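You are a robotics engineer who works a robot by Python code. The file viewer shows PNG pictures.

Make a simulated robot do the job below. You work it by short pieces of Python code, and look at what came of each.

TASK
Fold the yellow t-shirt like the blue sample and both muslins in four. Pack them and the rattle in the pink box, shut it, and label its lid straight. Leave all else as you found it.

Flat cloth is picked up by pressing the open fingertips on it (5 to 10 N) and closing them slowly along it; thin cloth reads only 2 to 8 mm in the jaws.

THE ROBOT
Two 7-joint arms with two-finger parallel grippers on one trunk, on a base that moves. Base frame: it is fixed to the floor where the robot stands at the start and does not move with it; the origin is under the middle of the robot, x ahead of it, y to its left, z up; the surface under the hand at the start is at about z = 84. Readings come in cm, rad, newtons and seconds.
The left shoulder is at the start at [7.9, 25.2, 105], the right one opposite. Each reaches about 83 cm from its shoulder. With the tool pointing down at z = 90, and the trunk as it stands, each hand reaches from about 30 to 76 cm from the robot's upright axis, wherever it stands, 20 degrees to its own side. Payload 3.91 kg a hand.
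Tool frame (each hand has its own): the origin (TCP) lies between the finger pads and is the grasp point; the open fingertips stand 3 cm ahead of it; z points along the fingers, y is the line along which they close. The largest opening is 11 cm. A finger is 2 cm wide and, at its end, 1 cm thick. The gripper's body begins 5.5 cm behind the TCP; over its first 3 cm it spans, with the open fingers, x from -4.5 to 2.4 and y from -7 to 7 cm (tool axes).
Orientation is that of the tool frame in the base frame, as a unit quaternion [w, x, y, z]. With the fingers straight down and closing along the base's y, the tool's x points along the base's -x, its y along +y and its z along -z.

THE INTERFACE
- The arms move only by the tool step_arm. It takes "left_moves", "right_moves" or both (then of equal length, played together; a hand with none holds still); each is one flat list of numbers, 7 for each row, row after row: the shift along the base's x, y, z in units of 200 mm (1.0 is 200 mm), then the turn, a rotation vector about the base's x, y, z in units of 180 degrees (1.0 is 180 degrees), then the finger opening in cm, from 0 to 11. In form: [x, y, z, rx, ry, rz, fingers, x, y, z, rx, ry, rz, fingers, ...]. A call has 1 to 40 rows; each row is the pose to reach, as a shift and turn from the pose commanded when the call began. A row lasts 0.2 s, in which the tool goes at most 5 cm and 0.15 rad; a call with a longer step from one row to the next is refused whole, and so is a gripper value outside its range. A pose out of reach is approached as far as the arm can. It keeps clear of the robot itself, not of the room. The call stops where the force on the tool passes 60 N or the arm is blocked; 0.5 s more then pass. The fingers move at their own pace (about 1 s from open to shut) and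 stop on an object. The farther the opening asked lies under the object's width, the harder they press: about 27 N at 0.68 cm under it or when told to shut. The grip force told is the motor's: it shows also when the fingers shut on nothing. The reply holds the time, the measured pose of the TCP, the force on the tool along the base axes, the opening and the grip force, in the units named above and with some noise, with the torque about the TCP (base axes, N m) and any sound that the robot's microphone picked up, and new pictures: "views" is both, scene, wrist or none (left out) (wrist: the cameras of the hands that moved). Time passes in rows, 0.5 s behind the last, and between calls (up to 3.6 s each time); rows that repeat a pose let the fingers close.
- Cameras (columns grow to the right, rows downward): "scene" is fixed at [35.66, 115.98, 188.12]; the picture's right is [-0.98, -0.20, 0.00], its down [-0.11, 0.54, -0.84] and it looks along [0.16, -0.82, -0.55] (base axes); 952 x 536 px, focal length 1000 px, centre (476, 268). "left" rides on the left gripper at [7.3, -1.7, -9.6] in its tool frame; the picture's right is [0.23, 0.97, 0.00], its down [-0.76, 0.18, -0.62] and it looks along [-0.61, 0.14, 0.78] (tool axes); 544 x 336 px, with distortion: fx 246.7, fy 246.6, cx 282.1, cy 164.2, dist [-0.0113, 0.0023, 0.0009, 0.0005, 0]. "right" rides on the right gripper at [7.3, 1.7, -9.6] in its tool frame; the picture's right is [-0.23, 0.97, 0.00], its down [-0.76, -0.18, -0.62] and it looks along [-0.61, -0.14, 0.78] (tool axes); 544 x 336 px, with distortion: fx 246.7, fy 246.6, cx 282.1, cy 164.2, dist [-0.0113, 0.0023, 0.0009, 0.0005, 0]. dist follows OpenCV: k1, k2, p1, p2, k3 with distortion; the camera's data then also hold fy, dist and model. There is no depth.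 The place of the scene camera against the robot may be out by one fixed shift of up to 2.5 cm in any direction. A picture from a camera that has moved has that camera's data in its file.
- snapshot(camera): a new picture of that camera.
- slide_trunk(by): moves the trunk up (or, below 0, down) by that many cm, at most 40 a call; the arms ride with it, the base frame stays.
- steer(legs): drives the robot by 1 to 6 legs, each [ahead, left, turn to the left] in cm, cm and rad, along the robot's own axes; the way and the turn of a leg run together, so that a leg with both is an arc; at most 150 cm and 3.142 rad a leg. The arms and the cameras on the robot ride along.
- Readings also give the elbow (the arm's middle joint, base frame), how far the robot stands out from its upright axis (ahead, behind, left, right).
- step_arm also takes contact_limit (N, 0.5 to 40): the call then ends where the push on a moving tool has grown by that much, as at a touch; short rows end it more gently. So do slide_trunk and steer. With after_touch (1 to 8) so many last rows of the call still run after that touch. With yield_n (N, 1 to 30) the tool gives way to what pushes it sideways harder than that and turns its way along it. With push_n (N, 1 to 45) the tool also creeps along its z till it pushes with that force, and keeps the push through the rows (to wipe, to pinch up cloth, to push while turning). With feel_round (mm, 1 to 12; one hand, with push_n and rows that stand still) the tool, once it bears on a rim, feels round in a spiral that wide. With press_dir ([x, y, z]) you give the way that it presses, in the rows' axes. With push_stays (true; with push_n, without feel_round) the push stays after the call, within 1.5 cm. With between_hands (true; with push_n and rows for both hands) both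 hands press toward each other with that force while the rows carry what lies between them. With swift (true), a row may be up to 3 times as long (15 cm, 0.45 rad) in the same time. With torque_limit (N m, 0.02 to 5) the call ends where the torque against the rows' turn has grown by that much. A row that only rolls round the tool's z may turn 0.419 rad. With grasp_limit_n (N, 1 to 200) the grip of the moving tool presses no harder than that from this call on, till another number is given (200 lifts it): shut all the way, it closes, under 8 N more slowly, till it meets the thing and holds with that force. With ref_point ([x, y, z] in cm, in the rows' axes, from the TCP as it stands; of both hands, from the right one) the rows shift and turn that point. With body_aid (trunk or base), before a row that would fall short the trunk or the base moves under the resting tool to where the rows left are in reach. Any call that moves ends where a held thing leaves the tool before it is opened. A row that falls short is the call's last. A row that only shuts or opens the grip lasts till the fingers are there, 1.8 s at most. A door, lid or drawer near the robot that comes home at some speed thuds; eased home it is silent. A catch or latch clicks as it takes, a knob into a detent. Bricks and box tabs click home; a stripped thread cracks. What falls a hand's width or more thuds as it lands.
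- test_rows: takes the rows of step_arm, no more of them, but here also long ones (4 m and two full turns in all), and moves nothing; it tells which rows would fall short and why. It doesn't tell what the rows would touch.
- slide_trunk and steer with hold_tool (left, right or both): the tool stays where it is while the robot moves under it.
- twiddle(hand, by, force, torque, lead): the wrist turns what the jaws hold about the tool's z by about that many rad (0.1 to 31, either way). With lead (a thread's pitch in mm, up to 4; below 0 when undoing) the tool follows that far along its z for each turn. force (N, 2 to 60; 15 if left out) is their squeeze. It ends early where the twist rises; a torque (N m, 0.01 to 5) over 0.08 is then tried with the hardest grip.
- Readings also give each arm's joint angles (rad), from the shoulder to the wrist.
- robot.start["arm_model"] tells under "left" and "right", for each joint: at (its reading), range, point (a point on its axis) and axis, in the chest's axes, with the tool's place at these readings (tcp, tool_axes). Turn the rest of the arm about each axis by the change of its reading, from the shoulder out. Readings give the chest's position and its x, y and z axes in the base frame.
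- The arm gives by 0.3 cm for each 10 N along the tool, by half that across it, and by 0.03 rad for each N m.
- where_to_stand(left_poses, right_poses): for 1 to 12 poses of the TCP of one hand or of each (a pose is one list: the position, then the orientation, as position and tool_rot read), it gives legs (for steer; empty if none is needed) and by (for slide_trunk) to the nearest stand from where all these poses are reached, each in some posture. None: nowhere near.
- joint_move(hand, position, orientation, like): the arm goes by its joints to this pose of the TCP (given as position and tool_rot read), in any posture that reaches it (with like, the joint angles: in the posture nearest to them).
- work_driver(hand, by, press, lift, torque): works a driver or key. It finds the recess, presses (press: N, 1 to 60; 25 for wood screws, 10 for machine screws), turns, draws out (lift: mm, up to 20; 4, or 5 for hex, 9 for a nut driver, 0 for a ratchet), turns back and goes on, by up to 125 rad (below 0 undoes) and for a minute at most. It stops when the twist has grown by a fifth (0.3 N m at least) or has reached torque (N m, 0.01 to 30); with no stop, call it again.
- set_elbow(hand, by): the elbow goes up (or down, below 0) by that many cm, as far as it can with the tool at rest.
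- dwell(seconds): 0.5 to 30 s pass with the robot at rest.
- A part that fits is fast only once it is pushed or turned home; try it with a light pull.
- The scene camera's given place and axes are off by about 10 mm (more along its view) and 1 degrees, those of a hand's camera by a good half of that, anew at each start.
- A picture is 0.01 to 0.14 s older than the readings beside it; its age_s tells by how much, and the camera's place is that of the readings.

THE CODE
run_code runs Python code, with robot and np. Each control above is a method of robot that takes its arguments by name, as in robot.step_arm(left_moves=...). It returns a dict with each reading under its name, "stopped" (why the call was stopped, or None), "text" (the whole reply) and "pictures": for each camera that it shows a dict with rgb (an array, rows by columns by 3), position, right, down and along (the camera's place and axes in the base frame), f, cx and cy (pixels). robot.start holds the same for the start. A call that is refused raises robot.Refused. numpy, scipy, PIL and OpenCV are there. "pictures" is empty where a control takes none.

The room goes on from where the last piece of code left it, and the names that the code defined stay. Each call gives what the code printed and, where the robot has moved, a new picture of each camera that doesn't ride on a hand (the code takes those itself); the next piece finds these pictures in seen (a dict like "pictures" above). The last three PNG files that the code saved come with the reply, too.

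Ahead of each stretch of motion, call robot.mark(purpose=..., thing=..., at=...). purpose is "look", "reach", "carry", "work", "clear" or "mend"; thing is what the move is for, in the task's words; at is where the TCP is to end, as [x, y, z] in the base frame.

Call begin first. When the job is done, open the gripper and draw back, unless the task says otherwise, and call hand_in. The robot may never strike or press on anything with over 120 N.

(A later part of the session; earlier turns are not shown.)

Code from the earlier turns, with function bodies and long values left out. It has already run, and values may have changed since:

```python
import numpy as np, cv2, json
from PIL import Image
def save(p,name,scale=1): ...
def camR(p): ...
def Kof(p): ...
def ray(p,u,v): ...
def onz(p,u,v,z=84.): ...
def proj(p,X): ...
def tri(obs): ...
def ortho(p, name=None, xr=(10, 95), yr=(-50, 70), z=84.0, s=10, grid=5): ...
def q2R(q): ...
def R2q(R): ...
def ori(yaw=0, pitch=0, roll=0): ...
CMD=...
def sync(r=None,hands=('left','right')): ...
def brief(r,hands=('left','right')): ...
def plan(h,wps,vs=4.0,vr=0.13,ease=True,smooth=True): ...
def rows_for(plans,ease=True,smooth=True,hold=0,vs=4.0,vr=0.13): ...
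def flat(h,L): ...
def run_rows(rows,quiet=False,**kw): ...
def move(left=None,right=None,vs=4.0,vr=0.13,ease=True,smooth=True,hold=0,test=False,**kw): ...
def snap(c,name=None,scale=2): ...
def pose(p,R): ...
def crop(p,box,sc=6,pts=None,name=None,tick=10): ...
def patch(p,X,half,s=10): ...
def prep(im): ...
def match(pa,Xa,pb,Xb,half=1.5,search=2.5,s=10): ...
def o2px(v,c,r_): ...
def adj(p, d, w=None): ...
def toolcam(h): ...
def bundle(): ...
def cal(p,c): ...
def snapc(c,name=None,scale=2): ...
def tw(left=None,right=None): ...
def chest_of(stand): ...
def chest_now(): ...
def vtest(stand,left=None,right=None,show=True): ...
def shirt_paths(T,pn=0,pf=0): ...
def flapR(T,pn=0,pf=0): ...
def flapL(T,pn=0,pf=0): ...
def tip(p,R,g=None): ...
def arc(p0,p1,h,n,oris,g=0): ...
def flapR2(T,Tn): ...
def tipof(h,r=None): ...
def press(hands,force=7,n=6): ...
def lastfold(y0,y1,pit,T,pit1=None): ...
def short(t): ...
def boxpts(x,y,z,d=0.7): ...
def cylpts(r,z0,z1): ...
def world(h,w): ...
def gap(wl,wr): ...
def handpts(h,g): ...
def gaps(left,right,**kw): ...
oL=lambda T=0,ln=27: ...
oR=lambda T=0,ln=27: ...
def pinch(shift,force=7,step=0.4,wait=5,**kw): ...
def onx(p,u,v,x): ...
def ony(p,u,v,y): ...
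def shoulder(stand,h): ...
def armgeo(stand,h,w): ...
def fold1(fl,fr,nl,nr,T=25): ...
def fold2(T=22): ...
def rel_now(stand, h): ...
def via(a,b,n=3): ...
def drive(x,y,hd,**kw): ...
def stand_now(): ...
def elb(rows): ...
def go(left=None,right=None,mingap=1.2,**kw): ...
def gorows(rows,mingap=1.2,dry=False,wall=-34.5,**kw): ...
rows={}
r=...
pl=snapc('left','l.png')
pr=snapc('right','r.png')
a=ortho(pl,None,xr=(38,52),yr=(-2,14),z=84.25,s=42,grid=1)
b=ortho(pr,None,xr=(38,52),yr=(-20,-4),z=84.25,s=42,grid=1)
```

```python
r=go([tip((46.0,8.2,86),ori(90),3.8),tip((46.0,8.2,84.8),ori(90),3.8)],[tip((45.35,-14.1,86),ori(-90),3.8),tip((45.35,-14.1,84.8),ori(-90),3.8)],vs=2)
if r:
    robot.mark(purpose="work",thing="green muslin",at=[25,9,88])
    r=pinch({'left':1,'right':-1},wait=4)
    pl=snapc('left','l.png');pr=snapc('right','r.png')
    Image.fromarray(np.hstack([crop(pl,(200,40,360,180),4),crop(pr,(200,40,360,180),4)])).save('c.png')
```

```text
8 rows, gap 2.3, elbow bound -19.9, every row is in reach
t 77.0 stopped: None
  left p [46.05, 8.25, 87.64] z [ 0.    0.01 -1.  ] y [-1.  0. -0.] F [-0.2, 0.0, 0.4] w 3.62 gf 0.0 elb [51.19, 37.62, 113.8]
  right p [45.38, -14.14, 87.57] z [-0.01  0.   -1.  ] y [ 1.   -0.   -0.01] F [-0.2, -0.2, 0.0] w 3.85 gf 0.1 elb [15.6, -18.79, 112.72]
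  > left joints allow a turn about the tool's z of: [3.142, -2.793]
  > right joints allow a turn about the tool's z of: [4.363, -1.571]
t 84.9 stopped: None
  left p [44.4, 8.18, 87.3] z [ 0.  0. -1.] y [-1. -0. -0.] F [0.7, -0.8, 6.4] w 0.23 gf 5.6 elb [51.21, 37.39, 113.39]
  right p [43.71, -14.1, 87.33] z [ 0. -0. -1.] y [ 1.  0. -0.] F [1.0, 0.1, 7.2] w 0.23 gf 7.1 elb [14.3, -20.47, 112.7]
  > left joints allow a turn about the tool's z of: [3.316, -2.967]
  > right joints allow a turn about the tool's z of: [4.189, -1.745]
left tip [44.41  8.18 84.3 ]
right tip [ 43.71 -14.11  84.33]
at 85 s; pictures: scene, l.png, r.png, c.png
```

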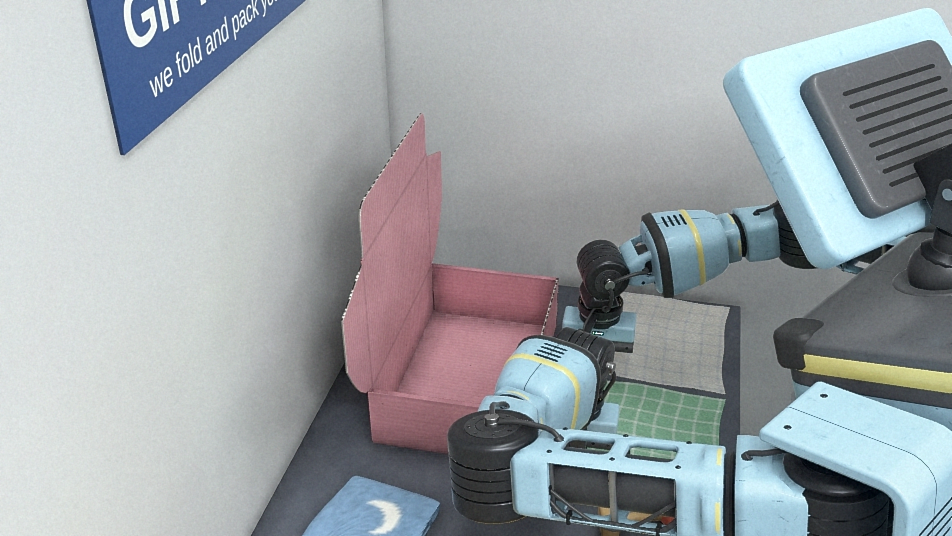

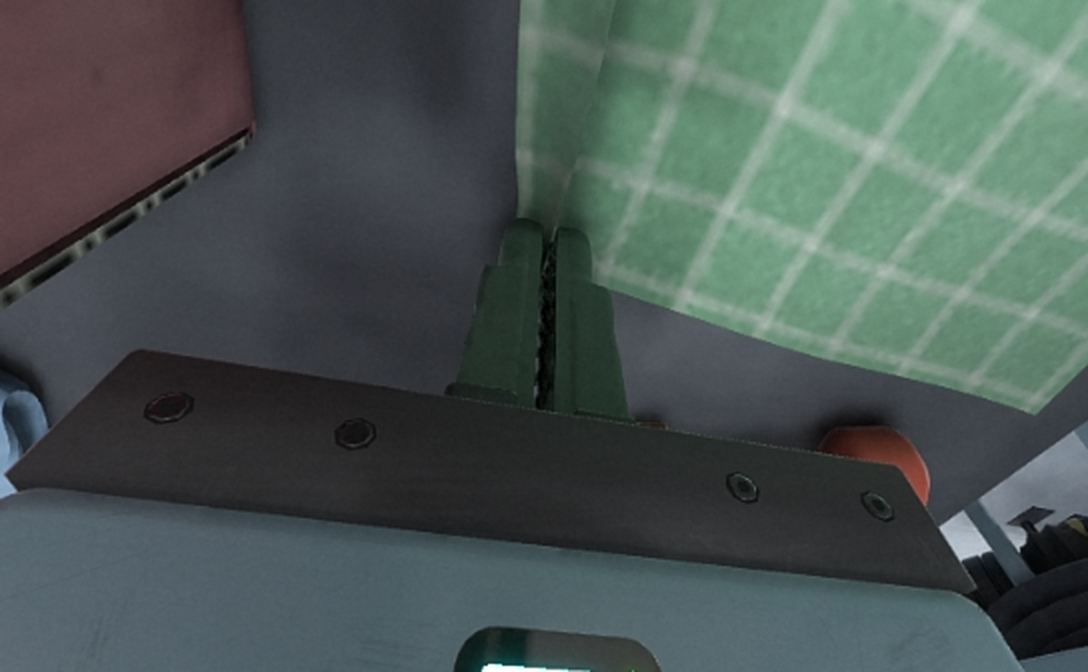

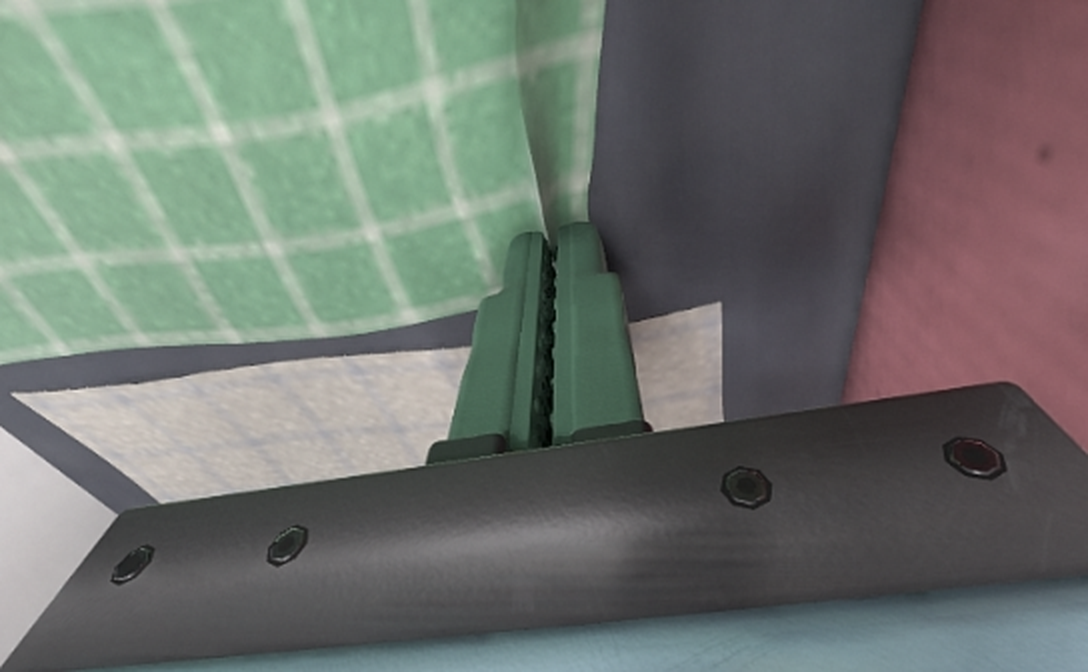

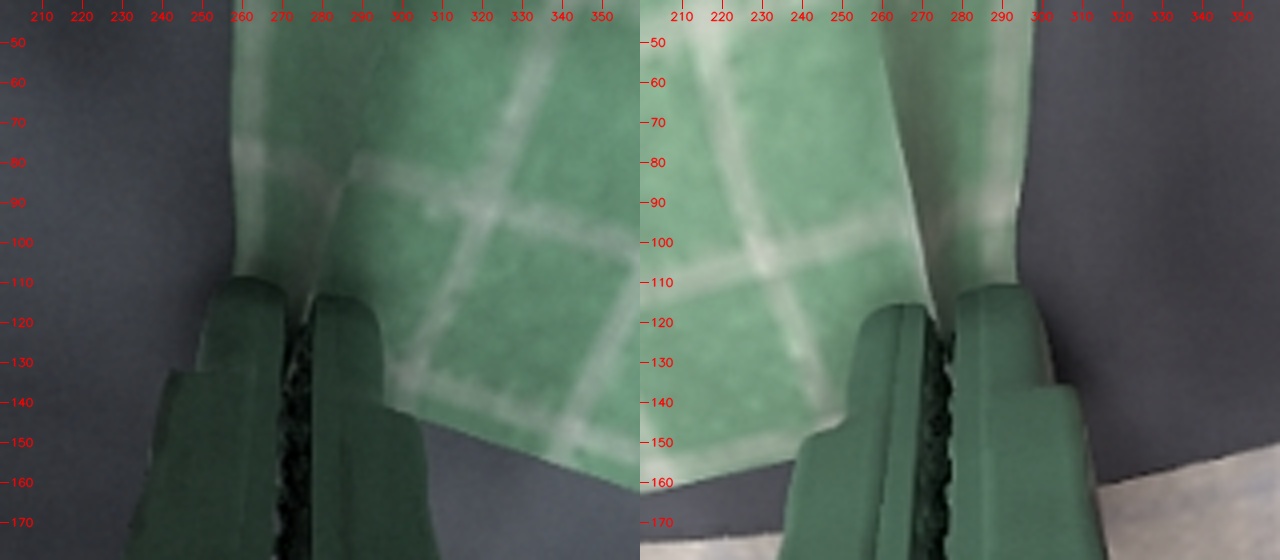

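```python
a0=tipof('left');b0=tipof('right')
mL=lambda T=0:ori(90,0,-T);mR=lambda T=0:ori(-90,0,T)
L=arc(a0,(27.9,9.8,85.6),6.8,12,lambda f:mL(30*f))
R_=arc(b0,(27.4,-12.75,85.6),6.8,12,lambda f:mR(30*f))
r=go(L,R_,vs=2.0)
if r:
    print(tipof('left'),tipof('right'))
    pl=snapc('left','l.png');pr=snapc('right','r.png')
    a=ortho(pl,None,xr=(20,40),yr=(-2,16),z=84.4,s=36,grid=1);b=ortho(pr,None,xr=(20,40),yr=(-20,-2),z=84.4,s=36,grid=1)
    Image.fromarray(np.hstack([a,b])).save('o1.png')
```

```text
14 rows, gap 2.3, elbow bound -32.1, every row is in reach
t 88.2 stopped: None
  left p [26.46, 9.91, 87.88] z [ 0.49  0.01 -0.87] y [-0.87  0.   -0.49] F [-0.2, 0.1, 0.3] w 0.23 gf 4.9 elb [43.49, 20.11, 116.31]
  right p [25.82, -12.77, 87.93] z [ 0.5   0.   -0.87] y [ 0.87 -0.    0.5 ] F [-0.2, 0.2, -0.3] w 0.23 gf 7.2 elb [-7.29, -31.4, 111.32]
  > left joints allow a turn about the tool's z of: [2.967, -1.745]
  > right joints allow a turn about the tool's z of: [4.887, -2.967]
[27.94473559  9.92749219 85.27322915] [ 27.31188233 -12.76289423  85.32726363]
at 88 s; pictures: scene, l.png, r.png, o1.png
```

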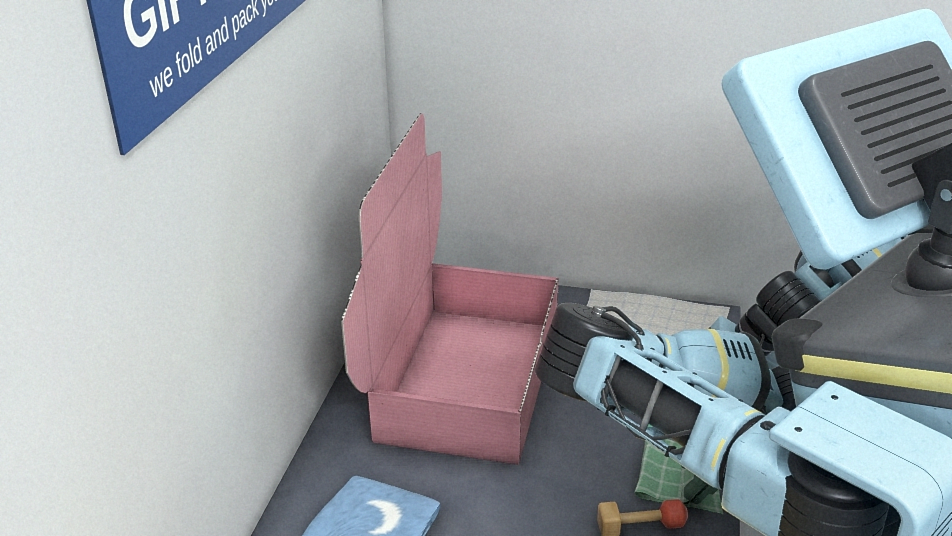

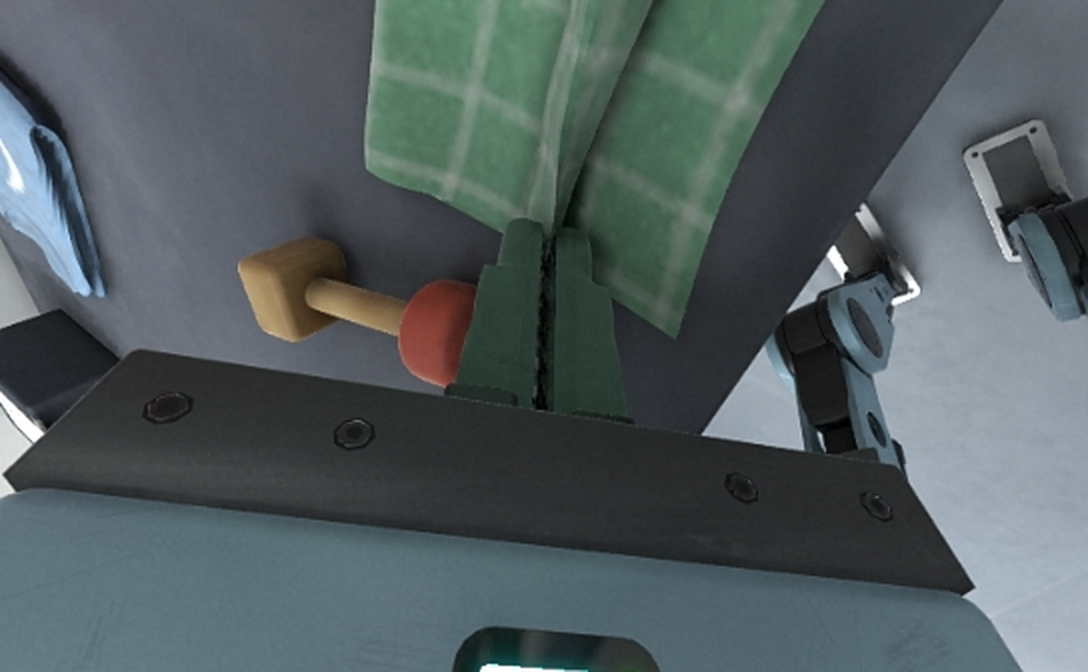

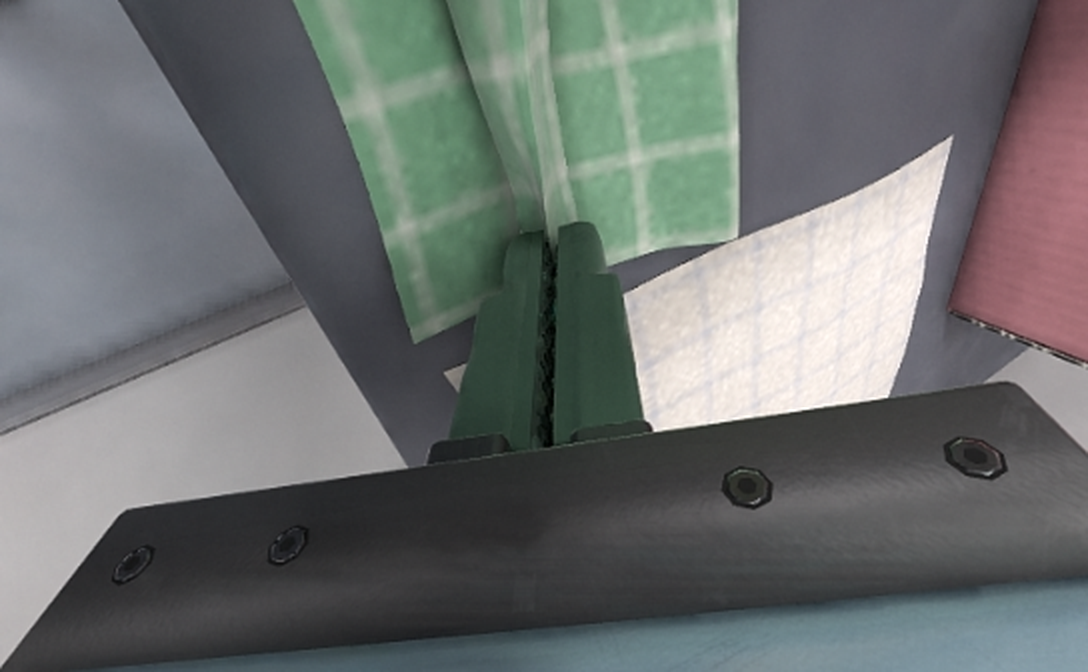

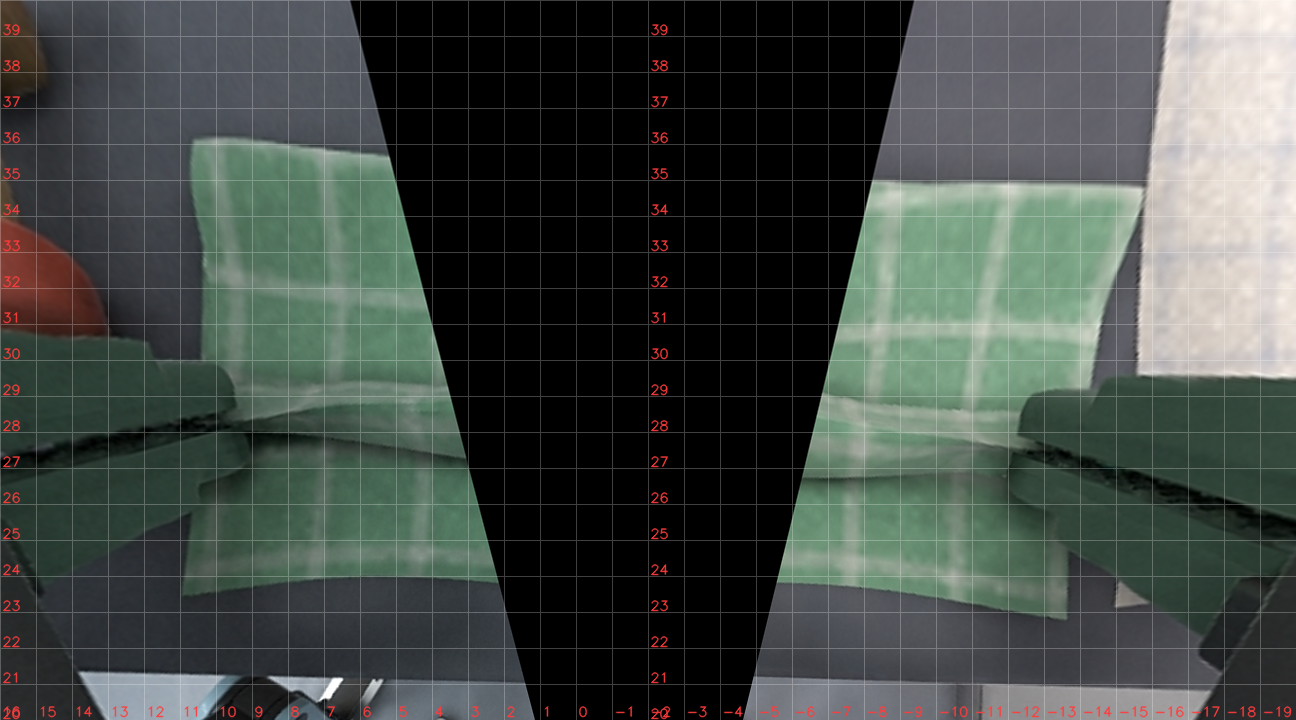

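```python
def release1(xl,yl,xr,yr,T0=30,z=85.55):
    seq=[(-0.15,z+.35,T0,1.4),(-0.6,z+.35,T0*.8,2.2),(-1.5,z+.2,T0*.58,2.2),(-2.7,z+.1,T0*.35,2.2),(-4.0,z,T0*.14,2.2),(-5.2,z+.1,0,2.2),(-5.9,z+1.2,0,2.2)]
    rows={'left':[tip((xl+d,yl,zz),mL(T),g) for d,zz,T,g in seq],'right':[tip((xr+d,yr,zz),mR(T),g) for d,zz,T,g in seq]}
    rows['left']+=[tip((xl-5,yl+.3,89.5),ori(96),3),tip((xl-2.5,yl,92.5),ori(103),3.8),tip((xl+.5,yl-.5,94),ori(110),3.8)]
    rows['right']+=[tip((xr-5.2,yr,89.5),ori(-83),3),tip((xr-4.2,yr,92.5),ori(-75),3.8),tip((xr-3.2,yr,94),ori(-67),3.8)]
    return gorows(rows)
robot.mark(purpose="clear",thing="green muslin",at=[28,9,97])
r=release1(27.9,9.8,27.4,-12.75)
if r:
    pl=snapc('left','l.png');pr=snapc('right','r.png');ps=snapc('scene')
    a=ortho(pl,None,xr=(20,40),yr=(-18,16),z=84.4,s=22,grid=2);b=ortho(pr,None,xr=(20,40),yr=(-18,16),z=84.4,s=22,grid=2)
    Image.fromarray(np.vstack([a,b])).save('o1.png')
```

```text
10 rows, gap 2.6, elbow bound -32.2, every row is in reach
t 90.7 stopped: None
  left p [28.35, 9.4, 96.68] z [-0.01  0.   -1.  ] y [-0.94 -0.35  0.01] F [-0.4, 0.0, 0.1] w 3.85 gf 0.1 elb [50.1, 31.2, 118.89]
  right p [24.16, -12.82, 96.73] z [-0.  0. -1.] y [ 0.92  0.39 -0.  ] F [-0.5, -0.2, -0.2] w 3.75 gf 0.1 elb [-0.71, -30.88, 118.6]
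  > left joints allow a turn about the tool's z of: [4.189, -1.745]
  > right joints allow a turn about the tool's z of: [4.189, -1.745]
at 91 s; pictures: scene, l.png, r.png, o1.png
```

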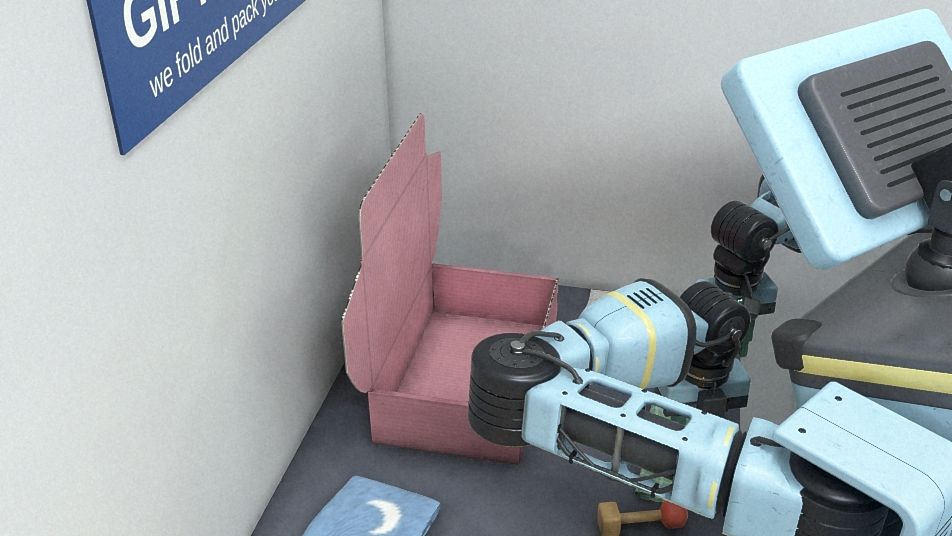

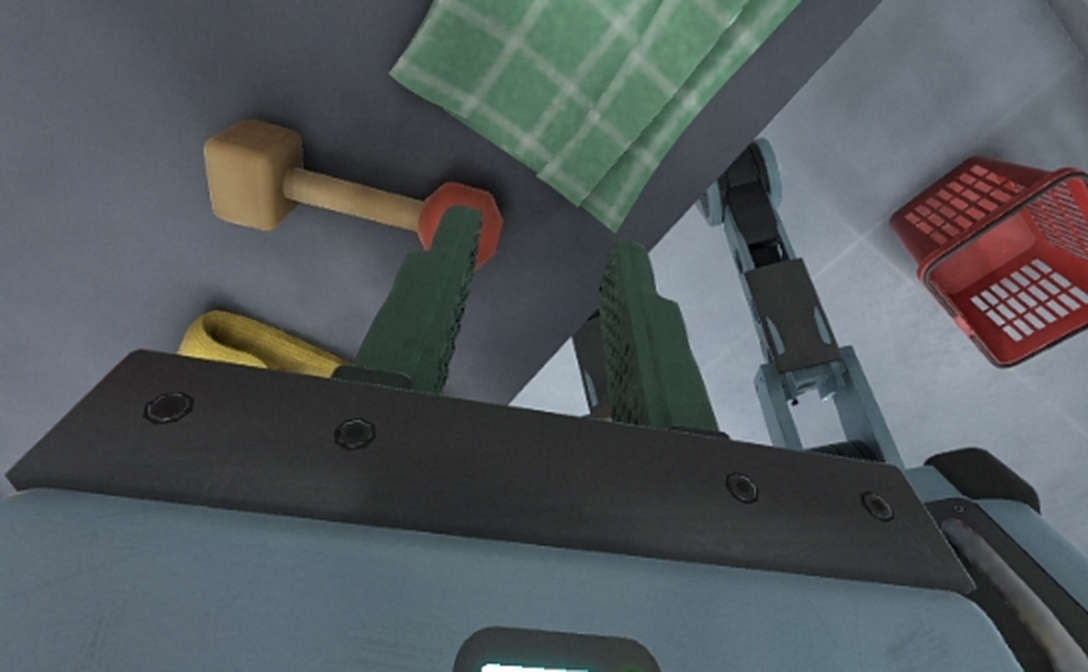

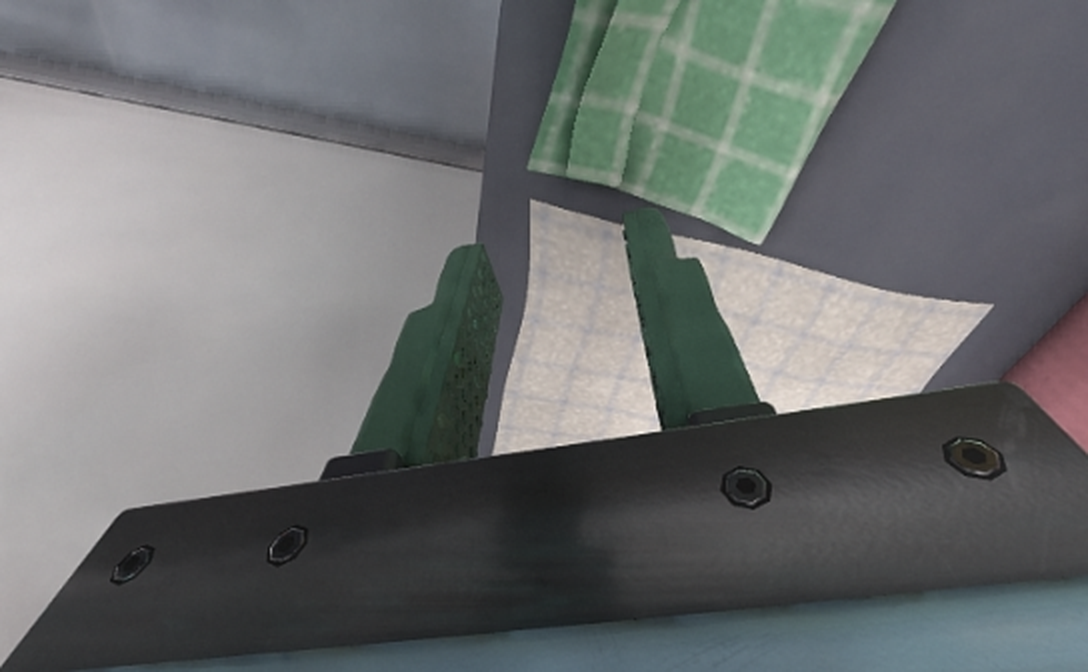

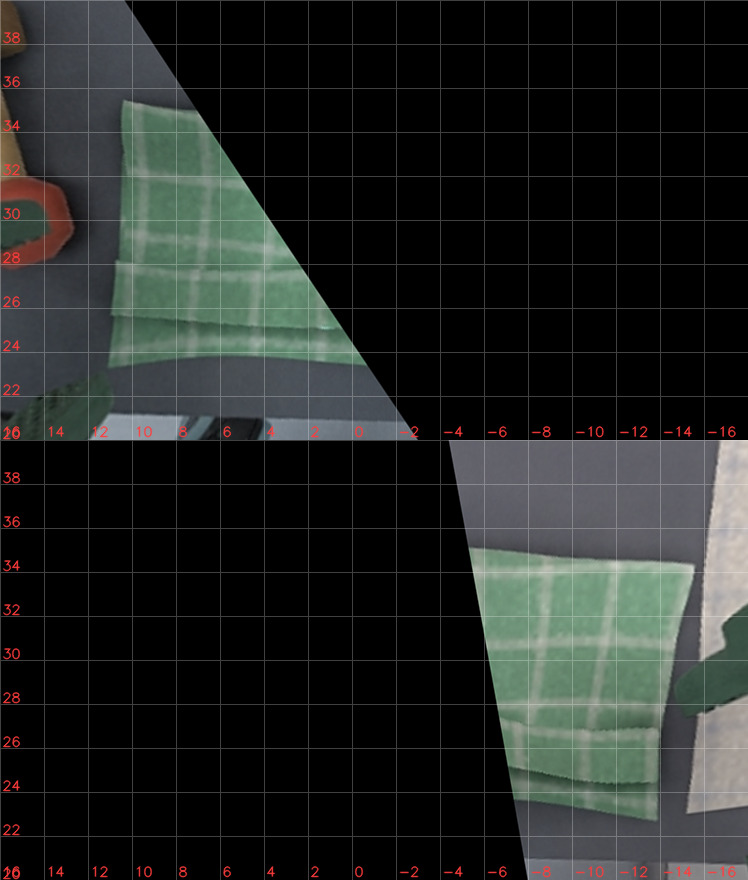

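```python
def slide(paths,force=4,vs=1.3,vr=0.1,wait=4,**kw):
    rows=rows_for({h:plan(h,w,vs,vr) for h,w in paths.items()})
    for h in rows: rows[h]=[(CMD[h]['p'],CMD[h]['R'],CMD[h]['g'])]*wait+rows[h]
    gs={h:CMD[h]['g'] for h in rows}
    r=gorows(rows,quiet=True,push_n=force,press_dir=[0,0,-1],**kw)
    if r:
        brief(r,list(rows));sync(r,list(rows))
        for h in rows: print(h,'tip',np.round(tipof(h),2))
    return r
robot.mark(purpose="mend",thing="green muslin",at=[24,7,87.5])
qL=ori(90,-11);qR=ori(-90,-11)
r=go([tip((32.5,7,88),qL,0),tip((33.1,6.5,85.3),qL,0)],[tip((31.5,-10.3,88),qR,0),tip((32.4,-10,85.3),qR,0)])
if r:
    r=slide({'left':[tip((24.1,6.5,85.3),qL,0)],'right':[tip((23.4,-10,85.3),qR,0)]})
    pl=snapc('left','l.png');pr=snapc('right','r.png')
```

```text
6 rows, gap 1.5, elbow bound -30.9, every row is in reach
t 92.4 stopped: None
  left p [33.13, 7.1, 87.88] z [-0.   -0.19 -0.98] y [-1.  0.  0.] F [-0.2, -0.1, 0.3] w 0.0 gf 19.7 elb [50.78, 34.89, 113.69]
  right p [32.32, -10.61, 87.97] z [-0.    0.19 -0.98] y [ 1. -0. -0.] F [-0.1, 0.1, 0.2] w 0.0 gf 21.7 elb [5.18, -27.81, 112.49]
  > left joints allow a turn about the tool's z of: [4.014, -2.793]
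  > right joints allow a turn about the tool's z of: [4.014, -1.92]
12 rows, gap 1.5, elbow bound -31.2, every row is in reach
t 95.2 stopped: None
  left p [24.09, 7.16, 87.42] z [-0.   -0.19 -0.98] y [-1.  0. -0.] F [0.5, -0.5, 3.0] w 0.0 gf 19.8 elb [48.4, 29.1, 111.01]
  right p [23.44, -10.62, 87.38] z [ 0.01  0.19 -0.98] y [ 1.   -0.    0.01] F [0.9, -0.1, 5.0] w 0.0 gf 21.0 elb [-1.99, -30.71, 112.4]
  > left joints allow a turn about the tool's z of: [4.189, -2.443]
  > right joints allow a turn about the tool's z of: [4.014, -1.92]
left tip [24.09  6.6  84.47]
right tip [ 23.46 -10.05  84.44]
at 96 s; pictures: scene, l.png, r.png
```

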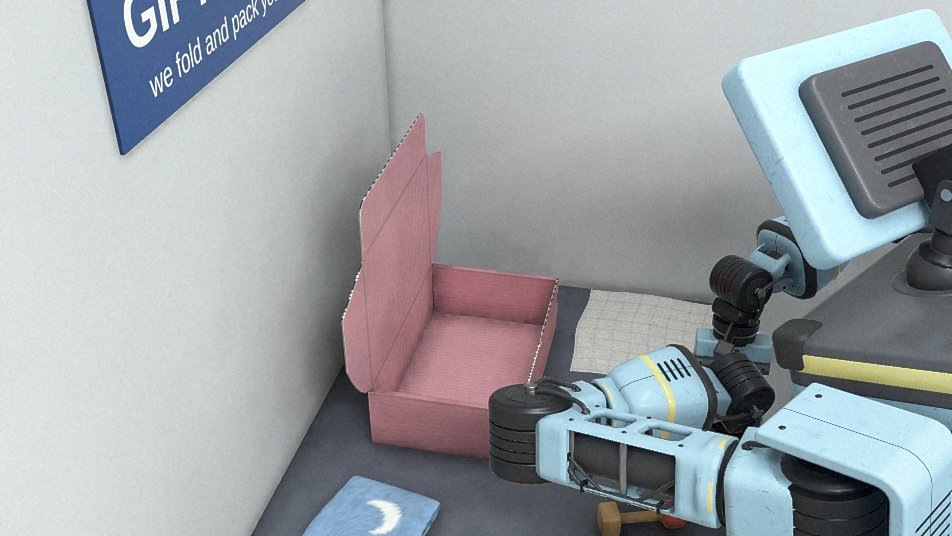

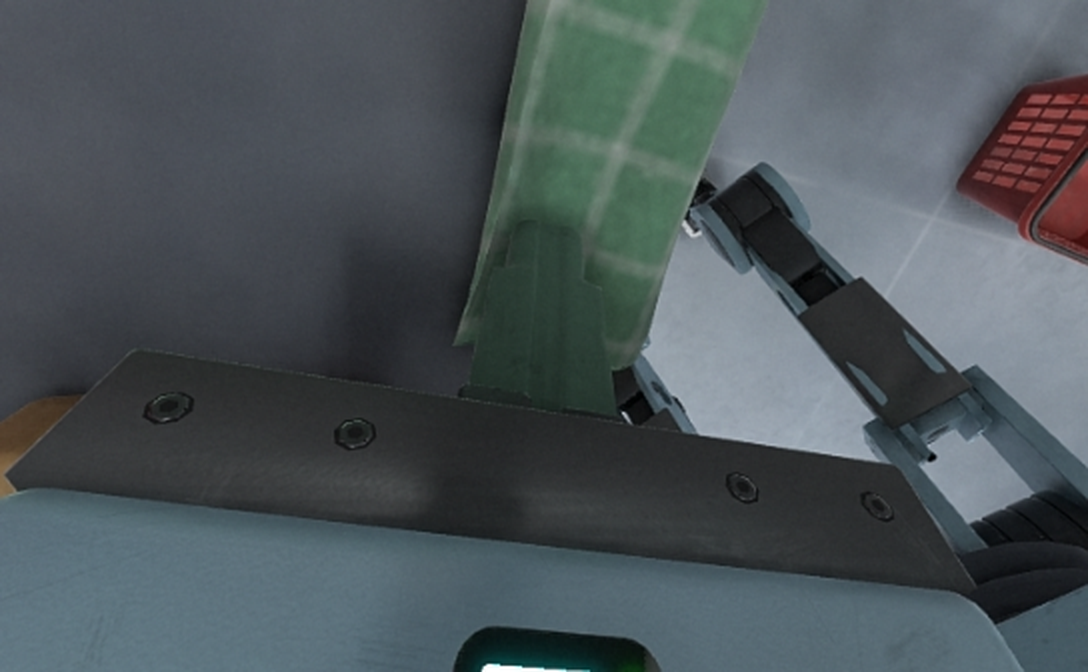

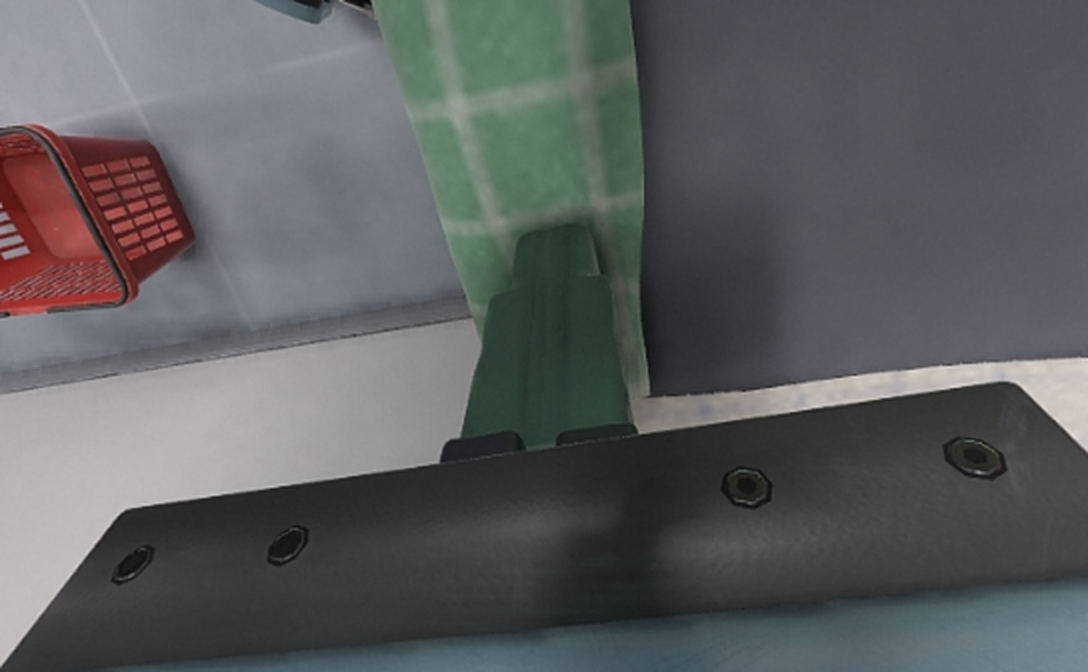

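```python
z1=tipof('left')[2];z2=tipof('right')[2];CMD['left']['g']=CMD['right']['g']=0
r=slide({'left':[tip((35.1,6.5,z1),qL,0)],'right':[tip((34.6,-10,z2),qR,0)]},wait=0)
CMD['left']['g']=CMD['right']['g']=0
robot.mark(purpose="reach",thing="green muslin",at=[36,-1.7,87.4])
r=go([tip((35.3,6.8,88),qL,0),tip((36,7,95),ori(125,-4),4.2)],[tip((34.4,-10.3,88),qR,0),tip((29,-10,95),ori(-55,-4),4.2)])
pl=snapc('left','l.png');pr=snapc('right','r.png')
a=ortho(pl,None,xr=(20,42),yr=(-18,16),z=84.4,s=22,grid=2);b=ortho(pr,None,xr=(20,42),yr=(-18,16),z=84.4,s=22,grid=2)
Image.fromarray(np.vstack([a,b])).save('o1.png')
```

```text
10 rows, gap 1.5, elbow bound -31.0, every row is in reach
t 99.2 stopped: None
  left p [35.02, 7.09, 87.45] z [-0.   -0.19 -0.98] y [-1.  0.  0.] F [-0.6, 0.0, 2.5] w 0.0 gf 20.4 elb [50.89, 36.2, 113.01]
  right p [34.45, -10.58, 87.42] z [-0.01  0.19 -0.98] y [ 1.   -0.   -0.01] F [-0.9, 0.5, 4.3] w 0.0 gf 21.2 elb [6.89, -26.59, 111.7]
  > left joints allow a turn about the tool's z of: [4.014, -2.967]
  > right joints allow a turn about the tool's z of: [4.014, -1.92]
left tip [35.01  6.53 84.5 ]
right tip [ 34.42 -10.01  84.47]
7 rows, gap 1.6, elbow bound -29.1, every row is in reach
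t 101.1 stopped: None
  left p [35.9, 7.1, 97.89] z [ 0.04 -0.06 -1.  ] y [-0.81 -0.58  0.  ] F [-0.1, -0.2, 0.1] w 4.2 gf 0.0 elb [51.11, 34.61, 118.6]
  right p [29.19, -10.19, 97.89] z [-0.04  0.06 -1.  ] y [ 0.82  0.57 -0.  ] F [-0.2, -0.2, 0.0] w 4.17 gf 0.1 elb [4.59, -28.81, 117.9]
  > left joints allow a turn about the tool's z of: [4.189, -1.745]
  > right joints allow a turn about the tool's z of: [4.538, -1.396]
at 101 s; pictures: scene, l.png, r.png, o1.png
```

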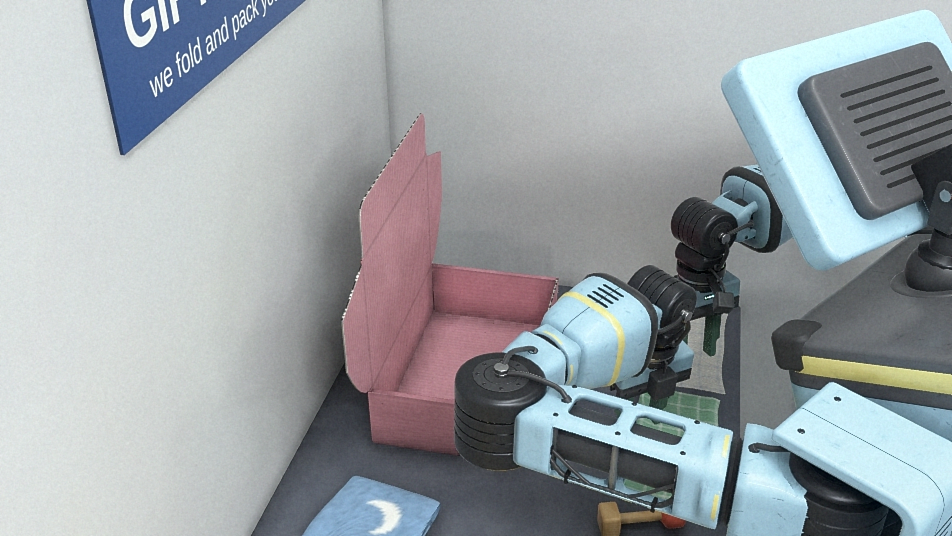

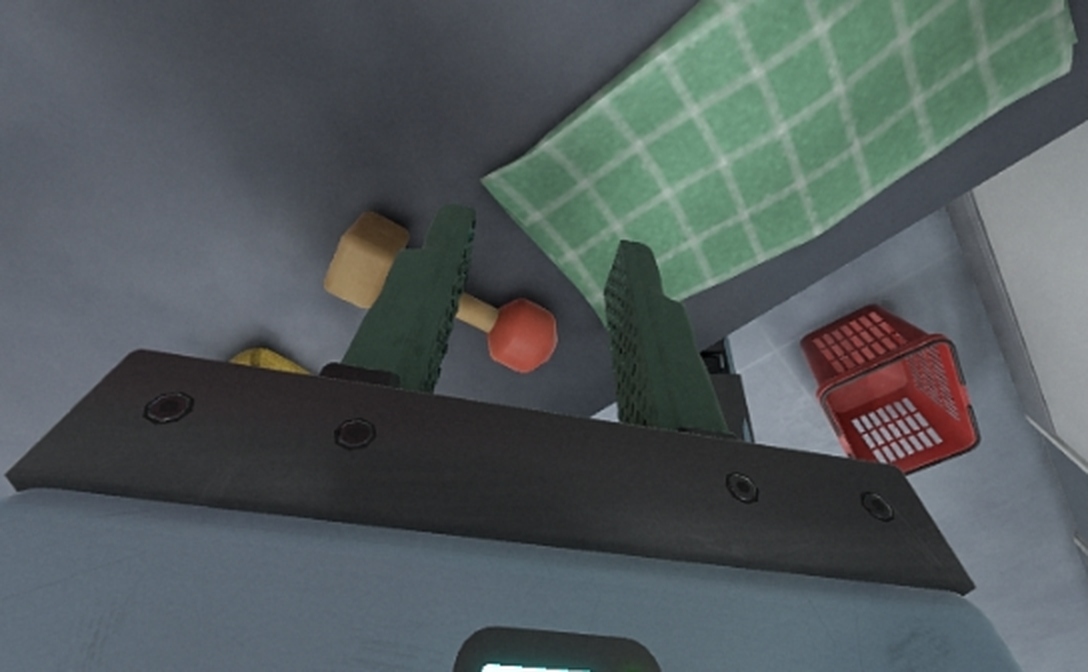

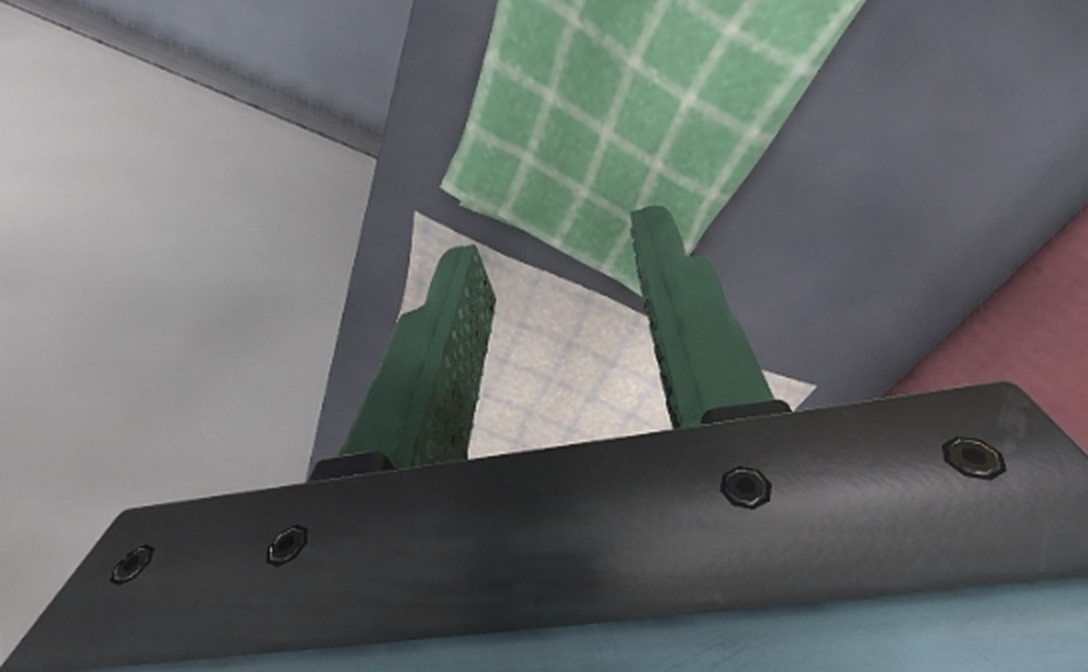

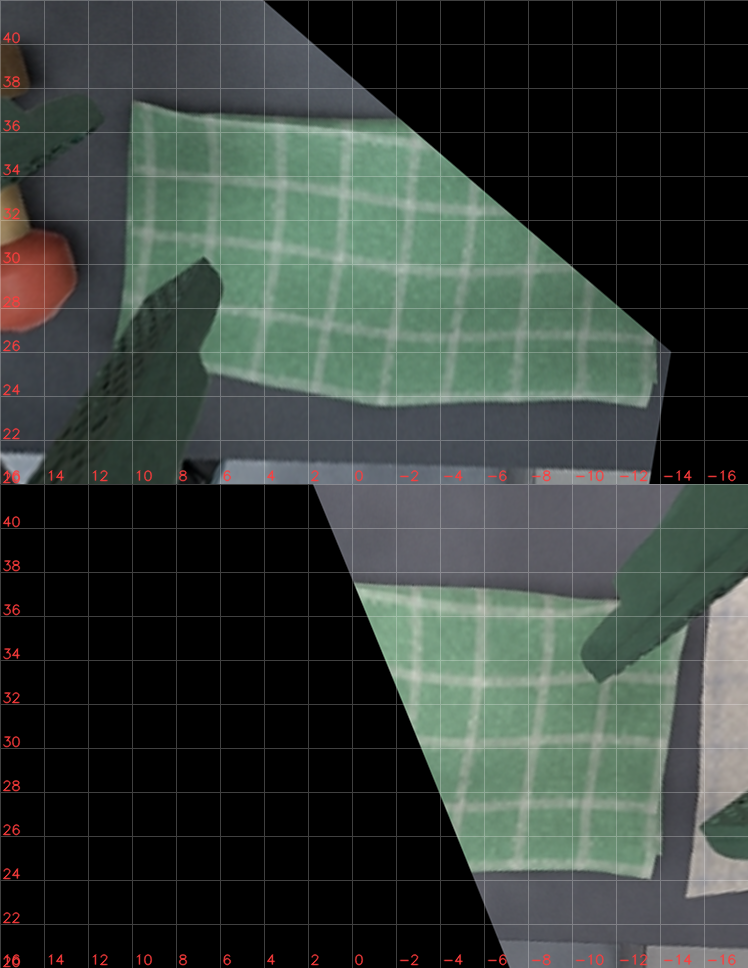

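```python
fL=lambda T=0,yaw=-6:ori(180+yaw,10,-T);nR=lambda T=0,yaw=-6:ori(yaw,10,T)
r=go([tip((36,0,89),ori(165,9),4.4),tip((35.3,-2.55,85.3),fL(),4.4)],[tip((26,-4,89),ori(-15,9),4.4),tip((26.4,-1.6,85.3),nR(),4.4)],mingap=1.0)
if r:
    pl=snapc('left','l.png');pr=snapc('right','r.png')
    a=ortho(pl,None,xr=(22,42),yr=(-16,12),z=84.4,s=25,grid=2);b=ortho(pr,None,xr=(22,42),yr=(-16,12),z=84.4,s=25,grid=2)
    Image.fromarray(np.hstack([a,b])).save('o1.png')
```

```text
8 rows, gap 3.2, elbow bound -29.6, every row is in reach
t 103.2 stopped: None
  left p [35.88, -2.65, 88.08] z [-0.17  0.02 -0.99] y [-0.1  -0.99 -0.01] F [0.1, -0.2, 0.3] w 4.5 gf 0.1 elb [47.2, 26.3, 111.81]
  right p [25.94, -1.52, 88.12] z [ 0.17 -0.01 -0.98] y [0.1 1.  0. ] F [-0.2, 0.4, -0.2] w 4.47 gf 0.0 elb [6.6, -27.0, 112.61]
  > left joints allow a turn about the tool's z of: [4.712, -1.222]
  > right joints allow a turn about the tool's z of: [5.411, -1.571]
at 103 s; pictures: scene, l.png, r.png, o1.png
```

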